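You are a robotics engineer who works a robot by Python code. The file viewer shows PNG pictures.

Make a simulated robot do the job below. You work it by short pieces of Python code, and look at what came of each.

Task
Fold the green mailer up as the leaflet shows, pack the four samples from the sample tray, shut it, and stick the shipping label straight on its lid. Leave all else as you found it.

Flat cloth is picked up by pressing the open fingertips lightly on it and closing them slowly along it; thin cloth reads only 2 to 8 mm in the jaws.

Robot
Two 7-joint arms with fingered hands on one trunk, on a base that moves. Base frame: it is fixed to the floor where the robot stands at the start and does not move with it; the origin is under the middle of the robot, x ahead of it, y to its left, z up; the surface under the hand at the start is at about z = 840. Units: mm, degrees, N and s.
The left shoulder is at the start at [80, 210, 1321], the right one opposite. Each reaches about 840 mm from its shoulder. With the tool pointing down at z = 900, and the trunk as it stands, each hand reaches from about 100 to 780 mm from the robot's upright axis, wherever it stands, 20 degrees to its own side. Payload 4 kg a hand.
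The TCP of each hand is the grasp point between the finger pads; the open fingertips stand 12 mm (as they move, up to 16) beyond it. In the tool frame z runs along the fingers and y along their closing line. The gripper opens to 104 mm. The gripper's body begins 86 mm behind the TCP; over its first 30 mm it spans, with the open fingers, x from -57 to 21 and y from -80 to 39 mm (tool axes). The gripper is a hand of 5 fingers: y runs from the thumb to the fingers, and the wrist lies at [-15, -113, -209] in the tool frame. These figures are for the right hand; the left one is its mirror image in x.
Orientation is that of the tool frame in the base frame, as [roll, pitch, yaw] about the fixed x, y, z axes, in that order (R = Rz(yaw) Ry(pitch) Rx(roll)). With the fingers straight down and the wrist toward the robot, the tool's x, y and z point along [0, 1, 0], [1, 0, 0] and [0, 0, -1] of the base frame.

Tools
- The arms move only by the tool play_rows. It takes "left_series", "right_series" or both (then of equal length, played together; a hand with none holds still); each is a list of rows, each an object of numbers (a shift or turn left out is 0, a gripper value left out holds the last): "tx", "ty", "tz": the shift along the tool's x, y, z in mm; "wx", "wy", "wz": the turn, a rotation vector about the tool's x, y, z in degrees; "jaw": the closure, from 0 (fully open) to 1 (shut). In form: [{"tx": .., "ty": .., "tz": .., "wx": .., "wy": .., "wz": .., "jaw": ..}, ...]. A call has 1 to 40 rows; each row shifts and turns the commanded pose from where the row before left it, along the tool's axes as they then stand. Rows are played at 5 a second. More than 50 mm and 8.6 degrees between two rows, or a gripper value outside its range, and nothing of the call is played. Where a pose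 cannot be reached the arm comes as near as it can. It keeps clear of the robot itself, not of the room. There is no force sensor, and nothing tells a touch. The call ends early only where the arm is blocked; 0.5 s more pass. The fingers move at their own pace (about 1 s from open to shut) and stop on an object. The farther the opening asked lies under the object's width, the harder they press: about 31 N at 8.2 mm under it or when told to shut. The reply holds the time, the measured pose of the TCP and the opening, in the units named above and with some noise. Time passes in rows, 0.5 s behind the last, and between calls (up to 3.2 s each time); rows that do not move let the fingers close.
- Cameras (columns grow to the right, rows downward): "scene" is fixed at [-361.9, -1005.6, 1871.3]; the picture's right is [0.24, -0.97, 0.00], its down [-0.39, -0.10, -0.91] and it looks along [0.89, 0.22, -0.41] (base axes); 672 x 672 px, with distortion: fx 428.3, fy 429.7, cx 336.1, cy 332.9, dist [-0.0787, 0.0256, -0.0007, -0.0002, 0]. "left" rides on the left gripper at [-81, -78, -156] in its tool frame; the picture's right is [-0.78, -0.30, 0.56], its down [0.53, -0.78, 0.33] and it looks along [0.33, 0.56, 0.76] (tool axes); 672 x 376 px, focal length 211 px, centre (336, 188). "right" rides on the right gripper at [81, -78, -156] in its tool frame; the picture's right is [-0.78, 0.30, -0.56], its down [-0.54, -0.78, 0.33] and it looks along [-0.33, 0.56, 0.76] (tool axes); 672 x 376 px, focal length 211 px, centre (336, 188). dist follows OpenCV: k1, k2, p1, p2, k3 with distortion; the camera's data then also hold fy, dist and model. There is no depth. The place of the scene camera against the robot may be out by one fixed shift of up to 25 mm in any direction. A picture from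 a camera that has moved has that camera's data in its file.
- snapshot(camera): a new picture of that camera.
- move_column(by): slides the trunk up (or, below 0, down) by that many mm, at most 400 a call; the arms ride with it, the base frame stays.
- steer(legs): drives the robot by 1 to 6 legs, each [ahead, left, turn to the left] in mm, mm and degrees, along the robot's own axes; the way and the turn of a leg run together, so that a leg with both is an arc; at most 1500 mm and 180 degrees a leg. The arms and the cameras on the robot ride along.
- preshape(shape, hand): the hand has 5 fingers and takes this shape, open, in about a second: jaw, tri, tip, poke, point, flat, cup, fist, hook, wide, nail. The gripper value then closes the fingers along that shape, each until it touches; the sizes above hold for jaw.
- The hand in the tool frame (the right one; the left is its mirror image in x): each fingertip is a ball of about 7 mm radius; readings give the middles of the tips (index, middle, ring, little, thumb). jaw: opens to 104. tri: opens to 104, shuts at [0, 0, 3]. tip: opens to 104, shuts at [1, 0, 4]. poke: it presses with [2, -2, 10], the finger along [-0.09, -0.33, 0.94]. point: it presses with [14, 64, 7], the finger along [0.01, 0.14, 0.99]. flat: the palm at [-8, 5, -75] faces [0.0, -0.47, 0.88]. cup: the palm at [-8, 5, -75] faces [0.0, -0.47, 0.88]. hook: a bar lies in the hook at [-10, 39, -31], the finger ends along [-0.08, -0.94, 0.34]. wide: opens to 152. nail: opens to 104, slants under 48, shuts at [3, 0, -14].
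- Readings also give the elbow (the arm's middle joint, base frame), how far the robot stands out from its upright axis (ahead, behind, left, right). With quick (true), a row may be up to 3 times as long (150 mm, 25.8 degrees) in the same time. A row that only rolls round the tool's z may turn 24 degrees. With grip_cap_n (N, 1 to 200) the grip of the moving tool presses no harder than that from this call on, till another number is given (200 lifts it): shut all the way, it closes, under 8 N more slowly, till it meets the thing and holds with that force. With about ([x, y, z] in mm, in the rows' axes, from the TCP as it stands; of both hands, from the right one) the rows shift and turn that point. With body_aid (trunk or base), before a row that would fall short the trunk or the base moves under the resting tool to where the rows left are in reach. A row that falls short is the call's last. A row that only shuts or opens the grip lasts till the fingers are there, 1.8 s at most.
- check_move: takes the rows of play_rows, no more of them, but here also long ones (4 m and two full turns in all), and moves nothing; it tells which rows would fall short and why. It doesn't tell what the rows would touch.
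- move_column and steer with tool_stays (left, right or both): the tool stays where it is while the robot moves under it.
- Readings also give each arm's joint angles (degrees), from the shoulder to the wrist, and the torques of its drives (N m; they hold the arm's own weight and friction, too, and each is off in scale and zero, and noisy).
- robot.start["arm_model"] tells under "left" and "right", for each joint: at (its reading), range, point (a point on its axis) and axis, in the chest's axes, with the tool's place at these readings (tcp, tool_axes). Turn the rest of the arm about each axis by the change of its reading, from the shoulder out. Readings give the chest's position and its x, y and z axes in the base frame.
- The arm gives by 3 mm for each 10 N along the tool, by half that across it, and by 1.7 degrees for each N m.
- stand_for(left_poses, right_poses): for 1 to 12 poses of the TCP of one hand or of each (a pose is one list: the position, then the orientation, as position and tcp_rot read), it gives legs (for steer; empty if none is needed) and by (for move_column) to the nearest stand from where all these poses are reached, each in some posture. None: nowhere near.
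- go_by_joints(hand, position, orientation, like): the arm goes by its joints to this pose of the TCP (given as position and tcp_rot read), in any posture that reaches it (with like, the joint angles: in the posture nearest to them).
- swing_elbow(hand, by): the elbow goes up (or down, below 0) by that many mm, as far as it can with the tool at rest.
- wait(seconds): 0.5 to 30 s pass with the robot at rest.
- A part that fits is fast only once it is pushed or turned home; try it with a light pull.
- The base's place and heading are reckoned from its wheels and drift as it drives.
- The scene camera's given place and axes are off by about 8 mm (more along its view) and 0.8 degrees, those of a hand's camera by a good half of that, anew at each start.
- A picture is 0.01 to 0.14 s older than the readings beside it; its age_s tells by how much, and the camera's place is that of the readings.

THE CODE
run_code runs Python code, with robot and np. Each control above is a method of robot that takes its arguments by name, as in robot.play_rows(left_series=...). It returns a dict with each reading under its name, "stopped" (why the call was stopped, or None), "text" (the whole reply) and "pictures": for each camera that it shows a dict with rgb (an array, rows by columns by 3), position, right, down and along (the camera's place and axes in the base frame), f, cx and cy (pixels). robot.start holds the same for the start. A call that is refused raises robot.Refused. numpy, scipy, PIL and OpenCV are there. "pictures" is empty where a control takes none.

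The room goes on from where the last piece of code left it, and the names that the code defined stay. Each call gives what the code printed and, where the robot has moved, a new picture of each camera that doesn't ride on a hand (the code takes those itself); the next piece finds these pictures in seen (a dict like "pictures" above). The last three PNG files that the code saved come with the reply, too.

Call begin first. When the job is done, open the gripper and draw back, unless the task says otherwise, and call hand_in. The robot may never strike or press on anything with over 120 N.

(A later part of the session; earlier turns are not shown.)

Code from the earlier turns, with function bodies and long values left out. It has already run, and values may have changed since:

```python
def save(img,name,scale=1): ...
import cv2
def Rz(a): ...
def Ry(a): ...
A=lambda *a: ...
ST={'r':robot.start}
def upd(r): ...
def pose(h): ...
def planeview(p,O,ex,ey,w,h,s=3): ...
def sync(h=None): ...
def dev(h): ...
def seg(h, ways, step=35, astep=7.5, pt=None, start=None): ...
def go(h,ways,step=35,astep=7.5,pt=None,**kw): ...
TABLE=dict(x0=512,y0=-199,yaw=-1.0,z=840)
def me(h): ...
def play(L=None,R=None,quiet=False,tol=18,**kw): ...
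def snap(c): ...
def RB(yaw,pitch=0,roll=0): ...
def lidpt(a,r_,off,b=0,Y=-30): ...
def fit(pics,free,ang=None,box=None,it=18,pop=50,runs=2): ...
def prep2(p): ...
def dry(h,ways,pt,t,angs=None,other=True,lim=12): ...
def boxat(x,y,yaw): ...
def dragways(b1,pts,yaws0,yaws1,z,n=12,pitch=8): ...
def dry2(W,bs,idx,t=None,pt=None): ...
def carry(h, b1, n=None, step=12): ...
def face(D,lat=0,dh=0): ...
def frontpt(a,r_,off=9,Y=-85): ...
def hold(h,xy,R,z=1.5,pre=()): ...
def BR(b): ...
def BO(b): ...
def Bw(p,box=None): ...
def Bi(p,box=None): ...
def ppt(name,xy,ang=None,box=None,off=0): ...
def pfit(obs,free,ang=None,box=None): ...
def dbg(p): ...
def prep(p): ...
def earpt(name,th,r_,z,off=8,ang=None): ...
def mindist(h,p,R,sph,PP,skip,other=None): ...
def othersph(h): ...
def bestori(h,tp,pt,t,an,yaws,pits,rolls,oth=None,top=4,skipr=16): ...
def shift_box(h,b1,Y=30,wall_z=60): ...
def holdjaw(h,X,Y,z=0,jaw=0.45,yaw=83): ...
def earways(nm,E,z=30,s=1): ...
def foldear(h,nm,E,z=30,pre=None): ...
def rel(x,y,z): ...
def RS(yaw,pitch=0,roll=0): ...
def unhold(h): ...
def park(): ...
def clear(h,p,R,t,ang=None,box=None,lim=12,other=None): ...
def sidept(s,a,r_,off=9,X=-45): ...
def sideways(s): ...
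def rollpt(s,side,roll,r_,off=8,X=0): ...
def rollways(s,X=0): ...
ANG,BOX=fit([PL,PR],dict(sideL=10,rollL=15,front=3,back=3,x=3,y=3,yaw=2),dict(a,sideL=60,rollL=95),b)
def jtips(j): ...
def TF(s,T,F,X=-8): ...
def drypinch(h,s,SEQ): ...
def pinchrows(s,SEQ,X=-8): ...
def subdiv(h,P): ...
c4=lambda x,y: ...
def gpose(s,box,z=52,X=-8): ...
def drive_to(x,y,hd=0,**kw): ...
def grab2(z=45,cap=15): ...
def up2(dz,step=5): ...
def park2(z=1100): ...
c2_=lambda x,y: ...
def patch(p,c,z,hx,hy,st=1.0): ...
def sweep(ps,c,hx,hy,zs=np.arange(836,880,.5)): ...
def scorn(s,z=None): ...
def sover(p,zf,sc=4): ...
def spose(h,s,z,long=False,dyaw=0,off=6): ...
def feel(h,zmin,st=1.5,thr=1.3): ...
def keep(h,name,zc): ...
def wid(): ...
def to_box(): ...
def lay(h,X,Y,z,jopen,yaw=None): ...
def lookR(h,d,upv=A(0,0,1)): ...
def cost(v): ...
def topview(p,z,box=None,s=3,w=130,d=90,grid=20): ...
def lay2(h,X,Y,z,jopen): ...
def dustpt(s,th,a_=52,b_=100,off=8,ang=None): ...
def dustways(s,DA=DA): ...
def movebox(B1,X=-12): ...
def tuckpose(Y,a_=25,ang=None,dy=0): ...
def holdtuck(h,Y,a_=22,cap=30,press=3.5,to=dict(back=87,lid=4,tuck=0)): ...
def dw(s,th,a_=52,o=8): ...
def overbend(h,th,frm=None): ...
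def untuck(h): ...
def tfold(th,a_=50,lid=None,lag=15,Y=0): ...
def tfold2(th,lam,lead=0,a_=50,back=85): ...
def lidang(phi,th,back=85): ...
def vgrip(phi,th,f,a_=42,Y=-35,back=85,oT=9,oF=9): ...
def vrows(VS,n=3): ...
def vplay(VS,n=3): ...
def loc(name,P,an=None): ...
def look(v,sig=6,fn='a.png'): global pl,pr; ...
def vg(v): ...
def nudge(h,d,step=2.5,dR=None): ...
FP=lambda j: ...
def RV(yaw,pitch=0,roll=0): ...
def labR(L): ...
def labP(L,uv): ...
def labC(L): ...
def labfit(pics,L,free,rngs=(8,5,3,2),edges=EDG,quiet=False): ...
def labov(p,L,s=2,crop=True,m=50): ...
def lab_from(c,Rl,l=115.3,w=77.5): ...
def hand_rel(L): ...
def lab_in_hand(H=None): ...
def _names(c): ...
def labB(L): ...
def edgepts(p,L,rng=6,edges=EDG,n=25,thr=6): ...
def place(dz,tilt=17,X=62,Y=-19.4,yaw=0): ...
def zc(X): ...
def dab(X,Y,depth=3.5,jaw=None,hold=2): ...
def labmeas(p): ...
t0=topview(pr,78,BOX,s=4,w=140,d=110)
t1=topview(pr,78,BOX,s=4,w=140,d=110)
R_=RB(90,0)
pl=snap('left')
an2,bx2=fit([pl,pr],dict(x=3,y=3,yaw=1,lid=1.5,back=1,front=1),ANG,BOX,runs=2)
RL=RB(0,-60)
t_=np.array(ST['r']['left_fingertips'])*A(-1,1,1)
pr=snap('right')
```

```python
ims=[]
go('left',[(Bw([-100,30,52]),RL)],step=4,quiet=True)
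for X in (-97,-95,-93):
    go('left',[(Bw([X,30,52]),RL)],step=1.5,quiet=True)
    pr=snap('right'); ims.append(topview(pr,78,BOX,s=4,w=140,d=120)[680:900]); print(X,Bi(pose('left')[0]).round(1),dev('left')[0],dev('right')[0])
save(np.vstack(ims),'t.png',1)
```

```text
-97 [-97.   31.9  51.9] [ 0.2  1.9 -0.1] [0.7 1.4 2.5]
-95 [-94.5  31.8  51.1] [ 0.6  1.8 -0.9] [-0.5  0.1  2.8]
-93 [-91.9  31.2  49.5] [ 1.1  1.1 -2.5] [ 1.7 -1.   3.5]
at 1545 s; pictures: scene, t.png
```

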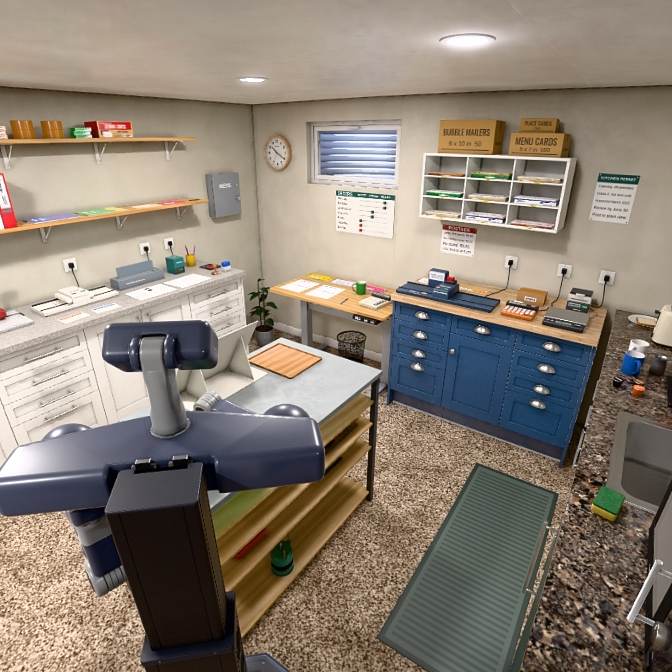

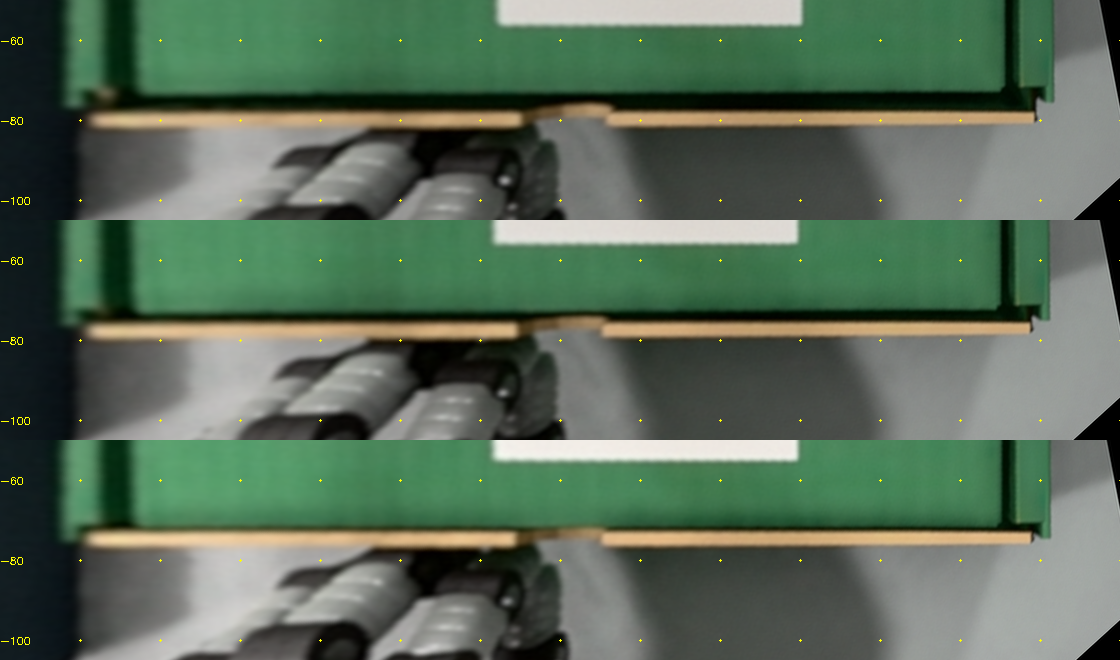

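```python
go('left',[(Bw([-115,30,55]),RL),(Bw([-160,20,150]),RL,0.6)],step=10,quiet=True)
go('right',[(Bw([20,-19.5,112]),RB(90,0)),(Bw([90,-30,150]),RB(90,0))],step=8,quiet=True)
upd(robot.wait(seconds=10))
pl=snap('left'); pr=snap('right'); labmeas(pr)
an2,bx2=fit([pl,pr],dict(x=3,y=3,yaw=1,lid=1.5,back=1.5,front=2),ANG,BOX,runs=3)
save(topview(pr,78,BOX,s=4,w=140,d=110),'t.png',1)
save(np.vstack([cv2.resize(p_['rgb'],None,fx=2,fy=2,interpolation=cv2.INTER_CUBIC) for p_ in (pl,pr)]),'a.png',1)
```

```text
label [  1.2 -20.   77.7] -0.22
fit {'x': 637.6, 'y': -8.9, 'yaw': -3.2, 'lid': 90.3, 'back': 90.9, 'front': 91.0} [6442, 6434, 6424] spread [0.4 0.5 0.  0.1 0.5 0.4]
at 1561 s; pictures: scene, t.png, a.png
```

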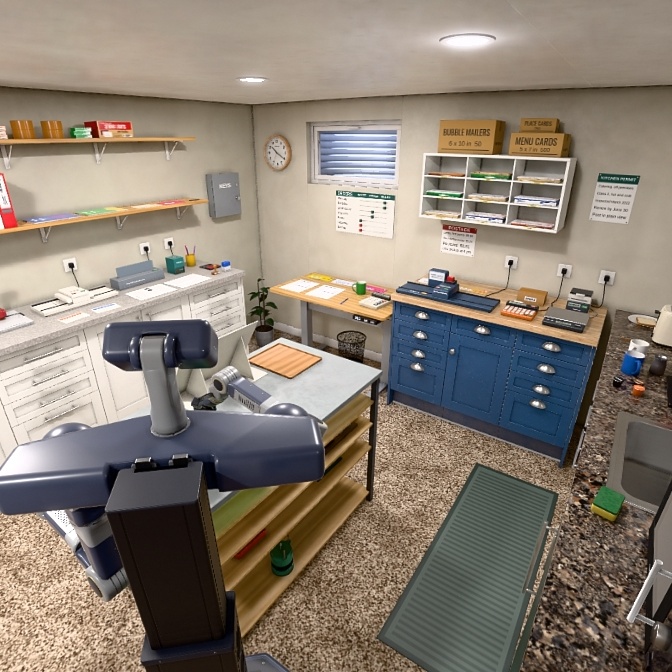

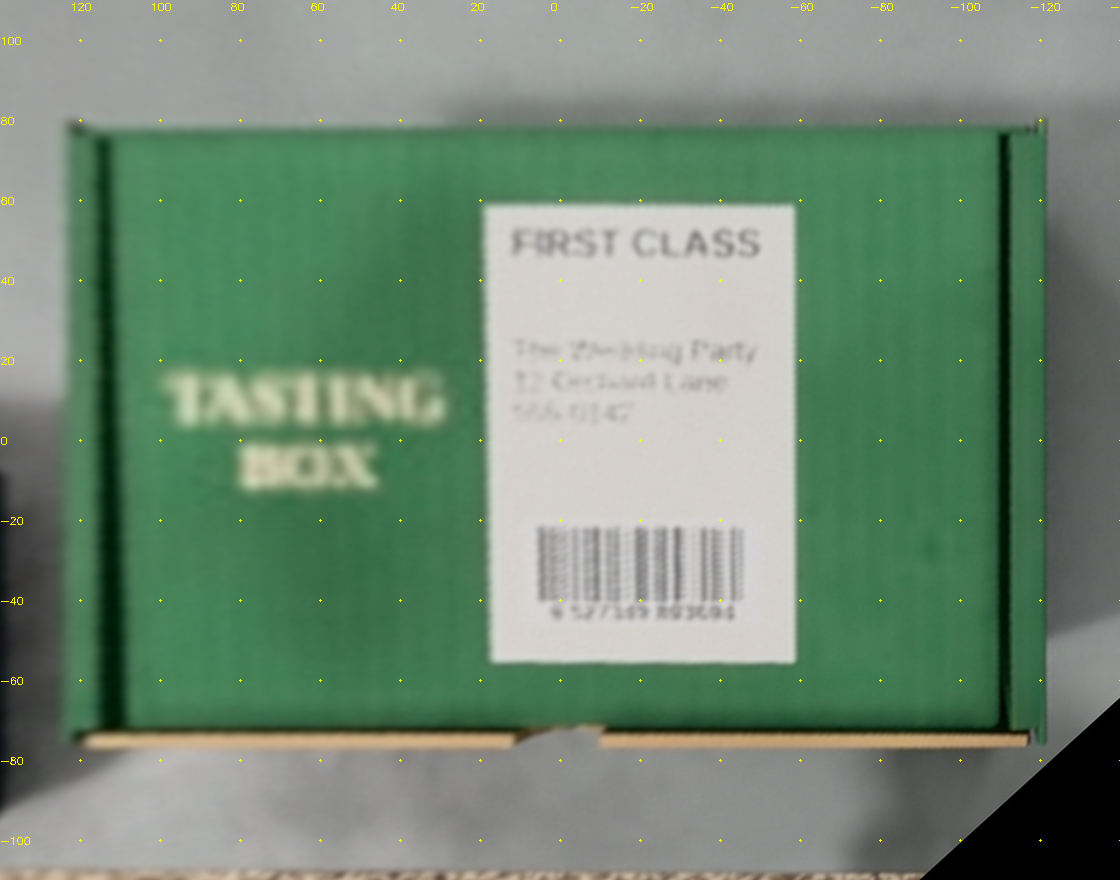

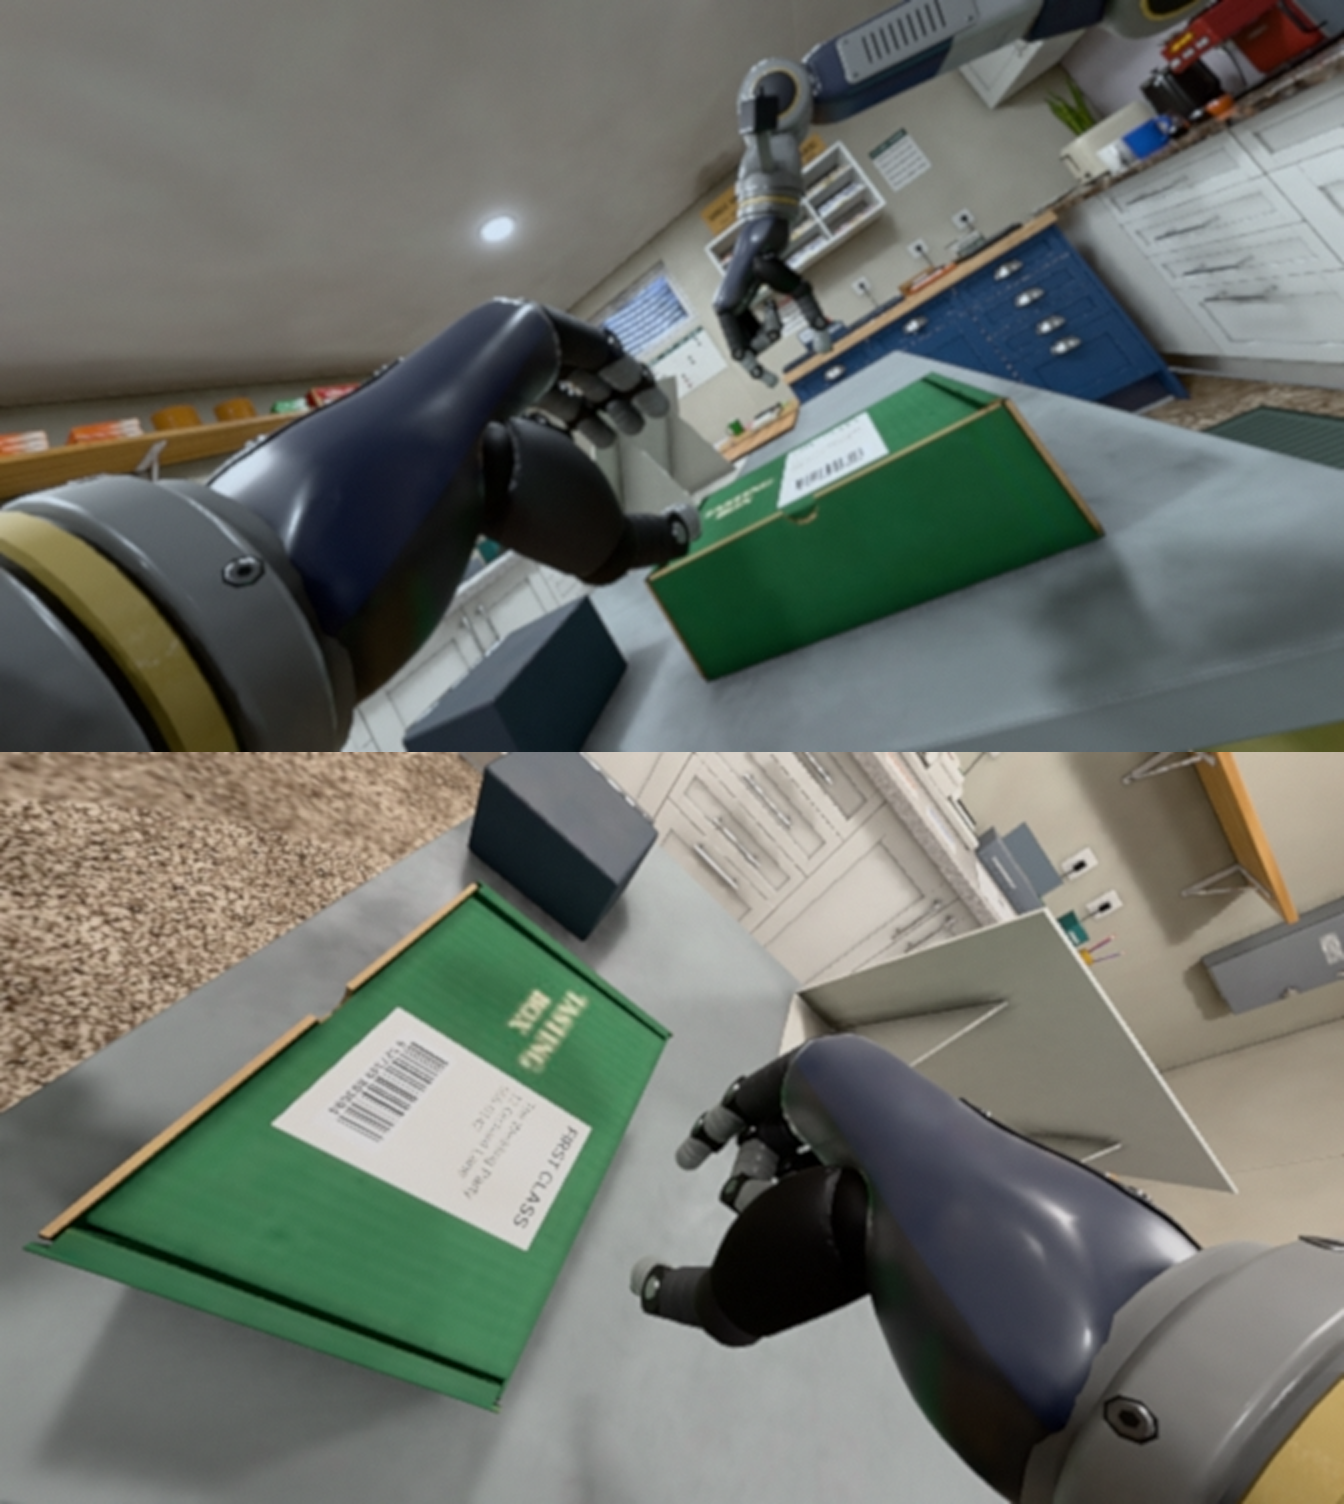

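```python
play(L=seg('left',[(Bw([-170,10,260]),RB(0,-45))]),R=seg('right',[(Bw([90,-120,280]),RB(80,0))]),quiet=True)
upd(robot.preshape(shape='jaw',hand='right'))
upd(robot.move_column(by=70)); sync()
play(L=seg('left',[(rel(380,270,1140),RS(-15,-10),0.0)]),R=seg('right',[(rel(380,-270,1140),RS(15,-10),0.0)]),quiet=True)
drive_to(110,-480,30)
drive_to(20,60,0)
upd(robot.wait(seconds=3))
print(wid(),pose('left')[0],pose('right')[0])
ps=snap('scene'); s0=robot.start['pictures']['scene']['rgb']
c=lambda im: cv2.resize(im[290:560,60:400],None,fx=2.5,fy=2.5,interpolation=cv2.INTER_CUBIC)
save(np.hstack([c(s0),c(ps['rgb'])]),'c.png',1)
save(np.hstack([s0,ps['rgb']]),'d.png',1)
pl=snap('left'); pr=snap('right')
save(np.vstack([cv2.resize(p_['rgb'],None,fx=2,fy=2,interpolation=cv2.INTER_CUBIC) for p_ in (pl,pr)]),'a.png',1)
```

```text
base [ 109.  -481.7   29.8] None
base [12.8 76.1  0.1] None
(96.8, 97.9) [ 392.2  345.3 1140.7] [ 392.1 -193.5 1140. ]
at 1579 s; pictures: scene, c.png, d.png, a.png
```

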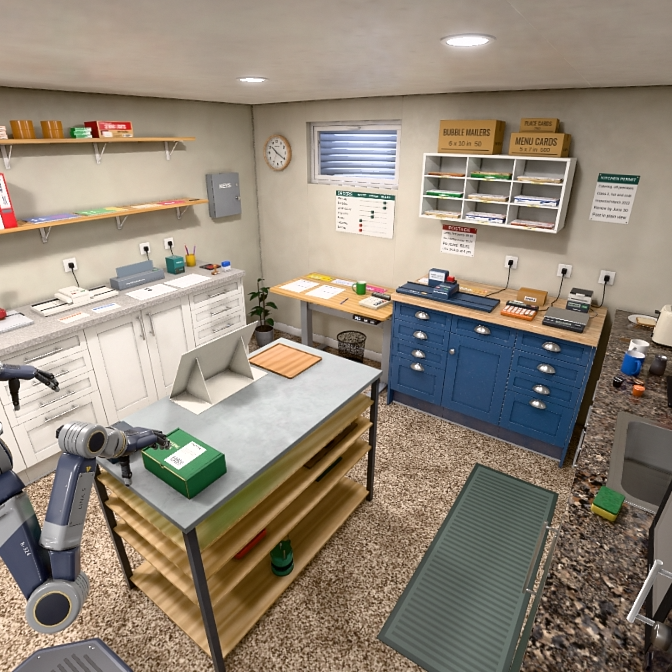

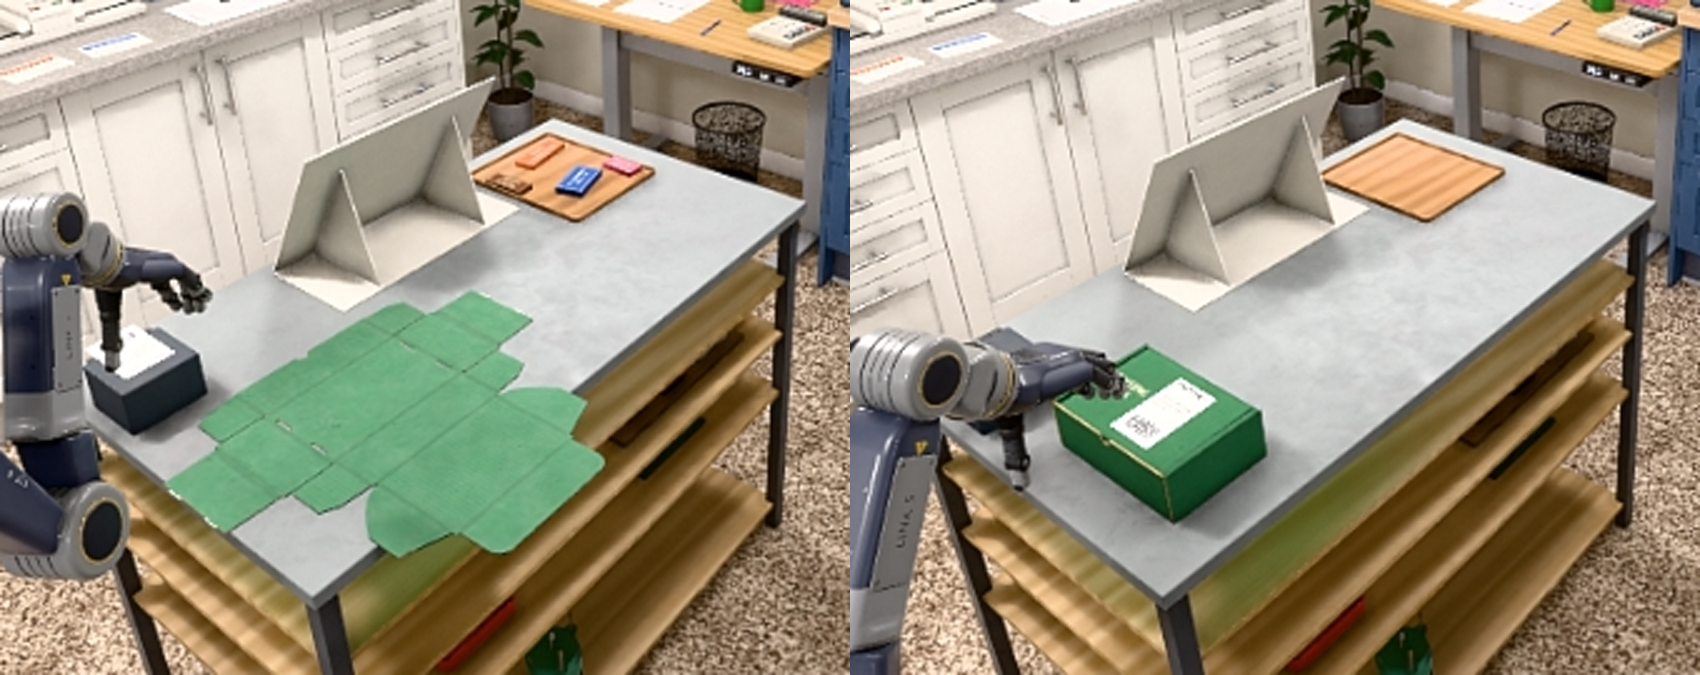

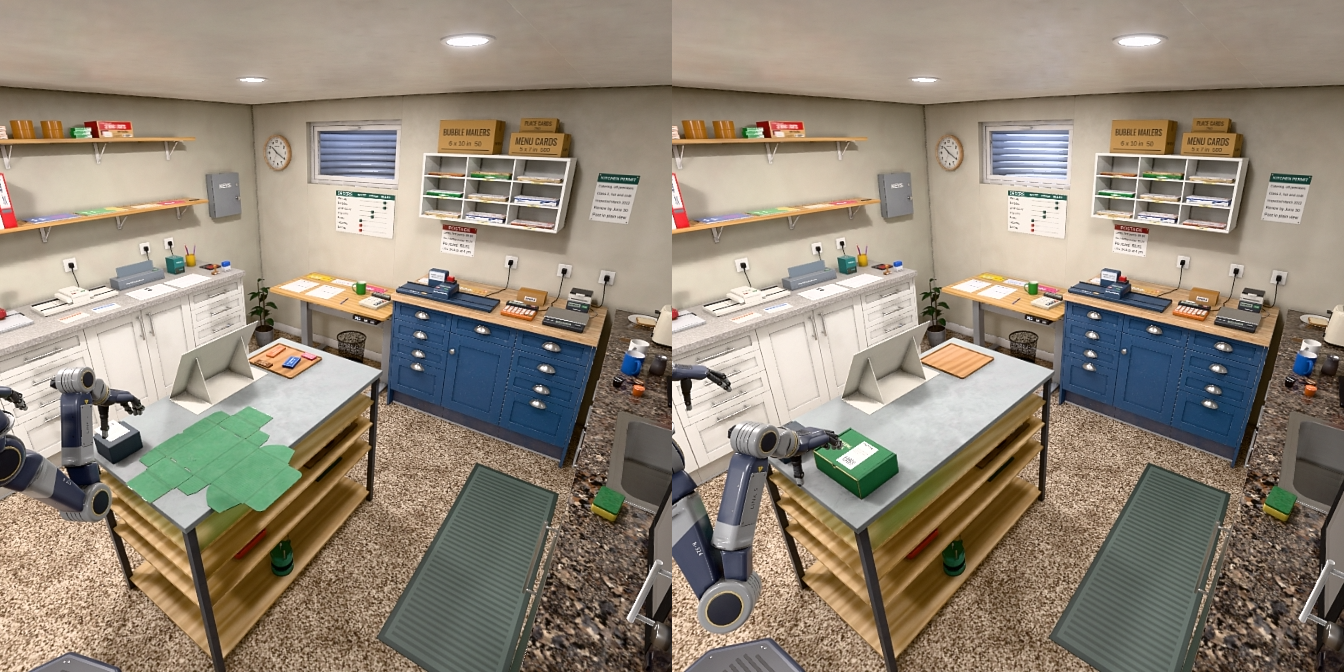

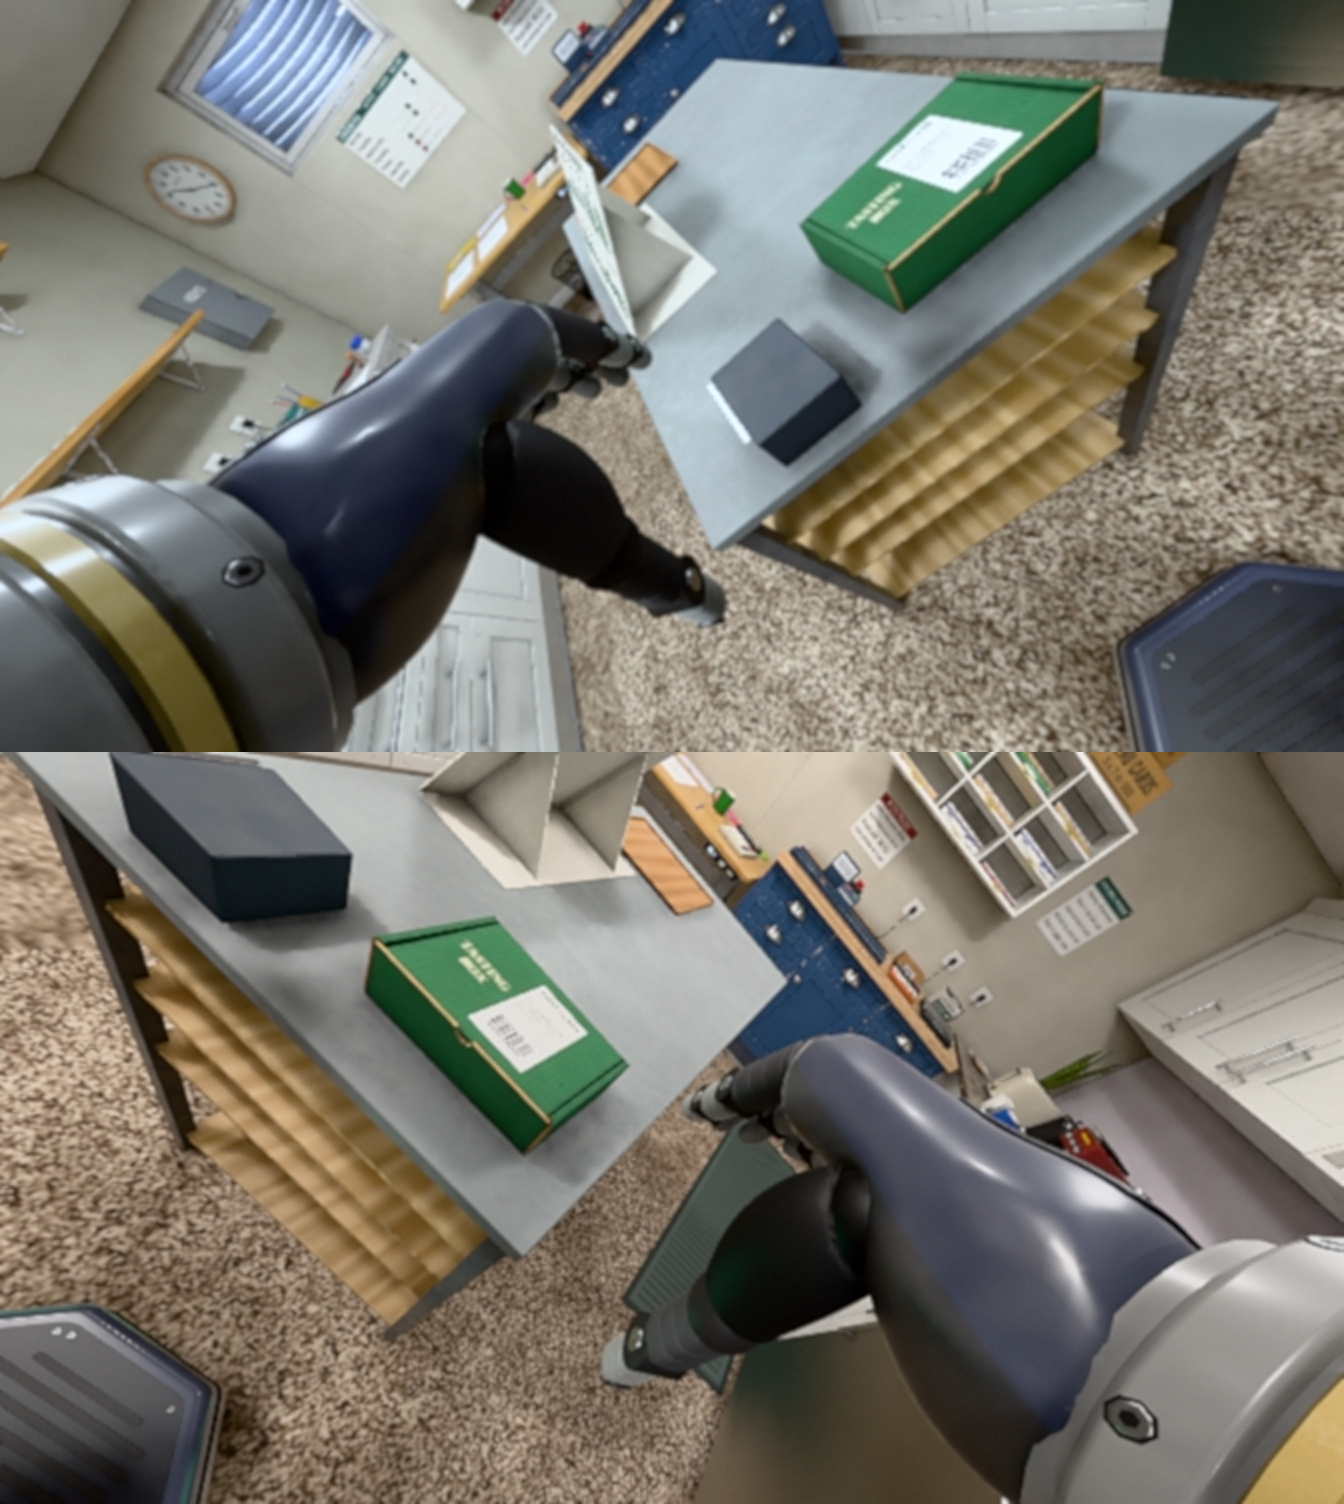

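Request:
hand_in()

```text
Handed in.
```

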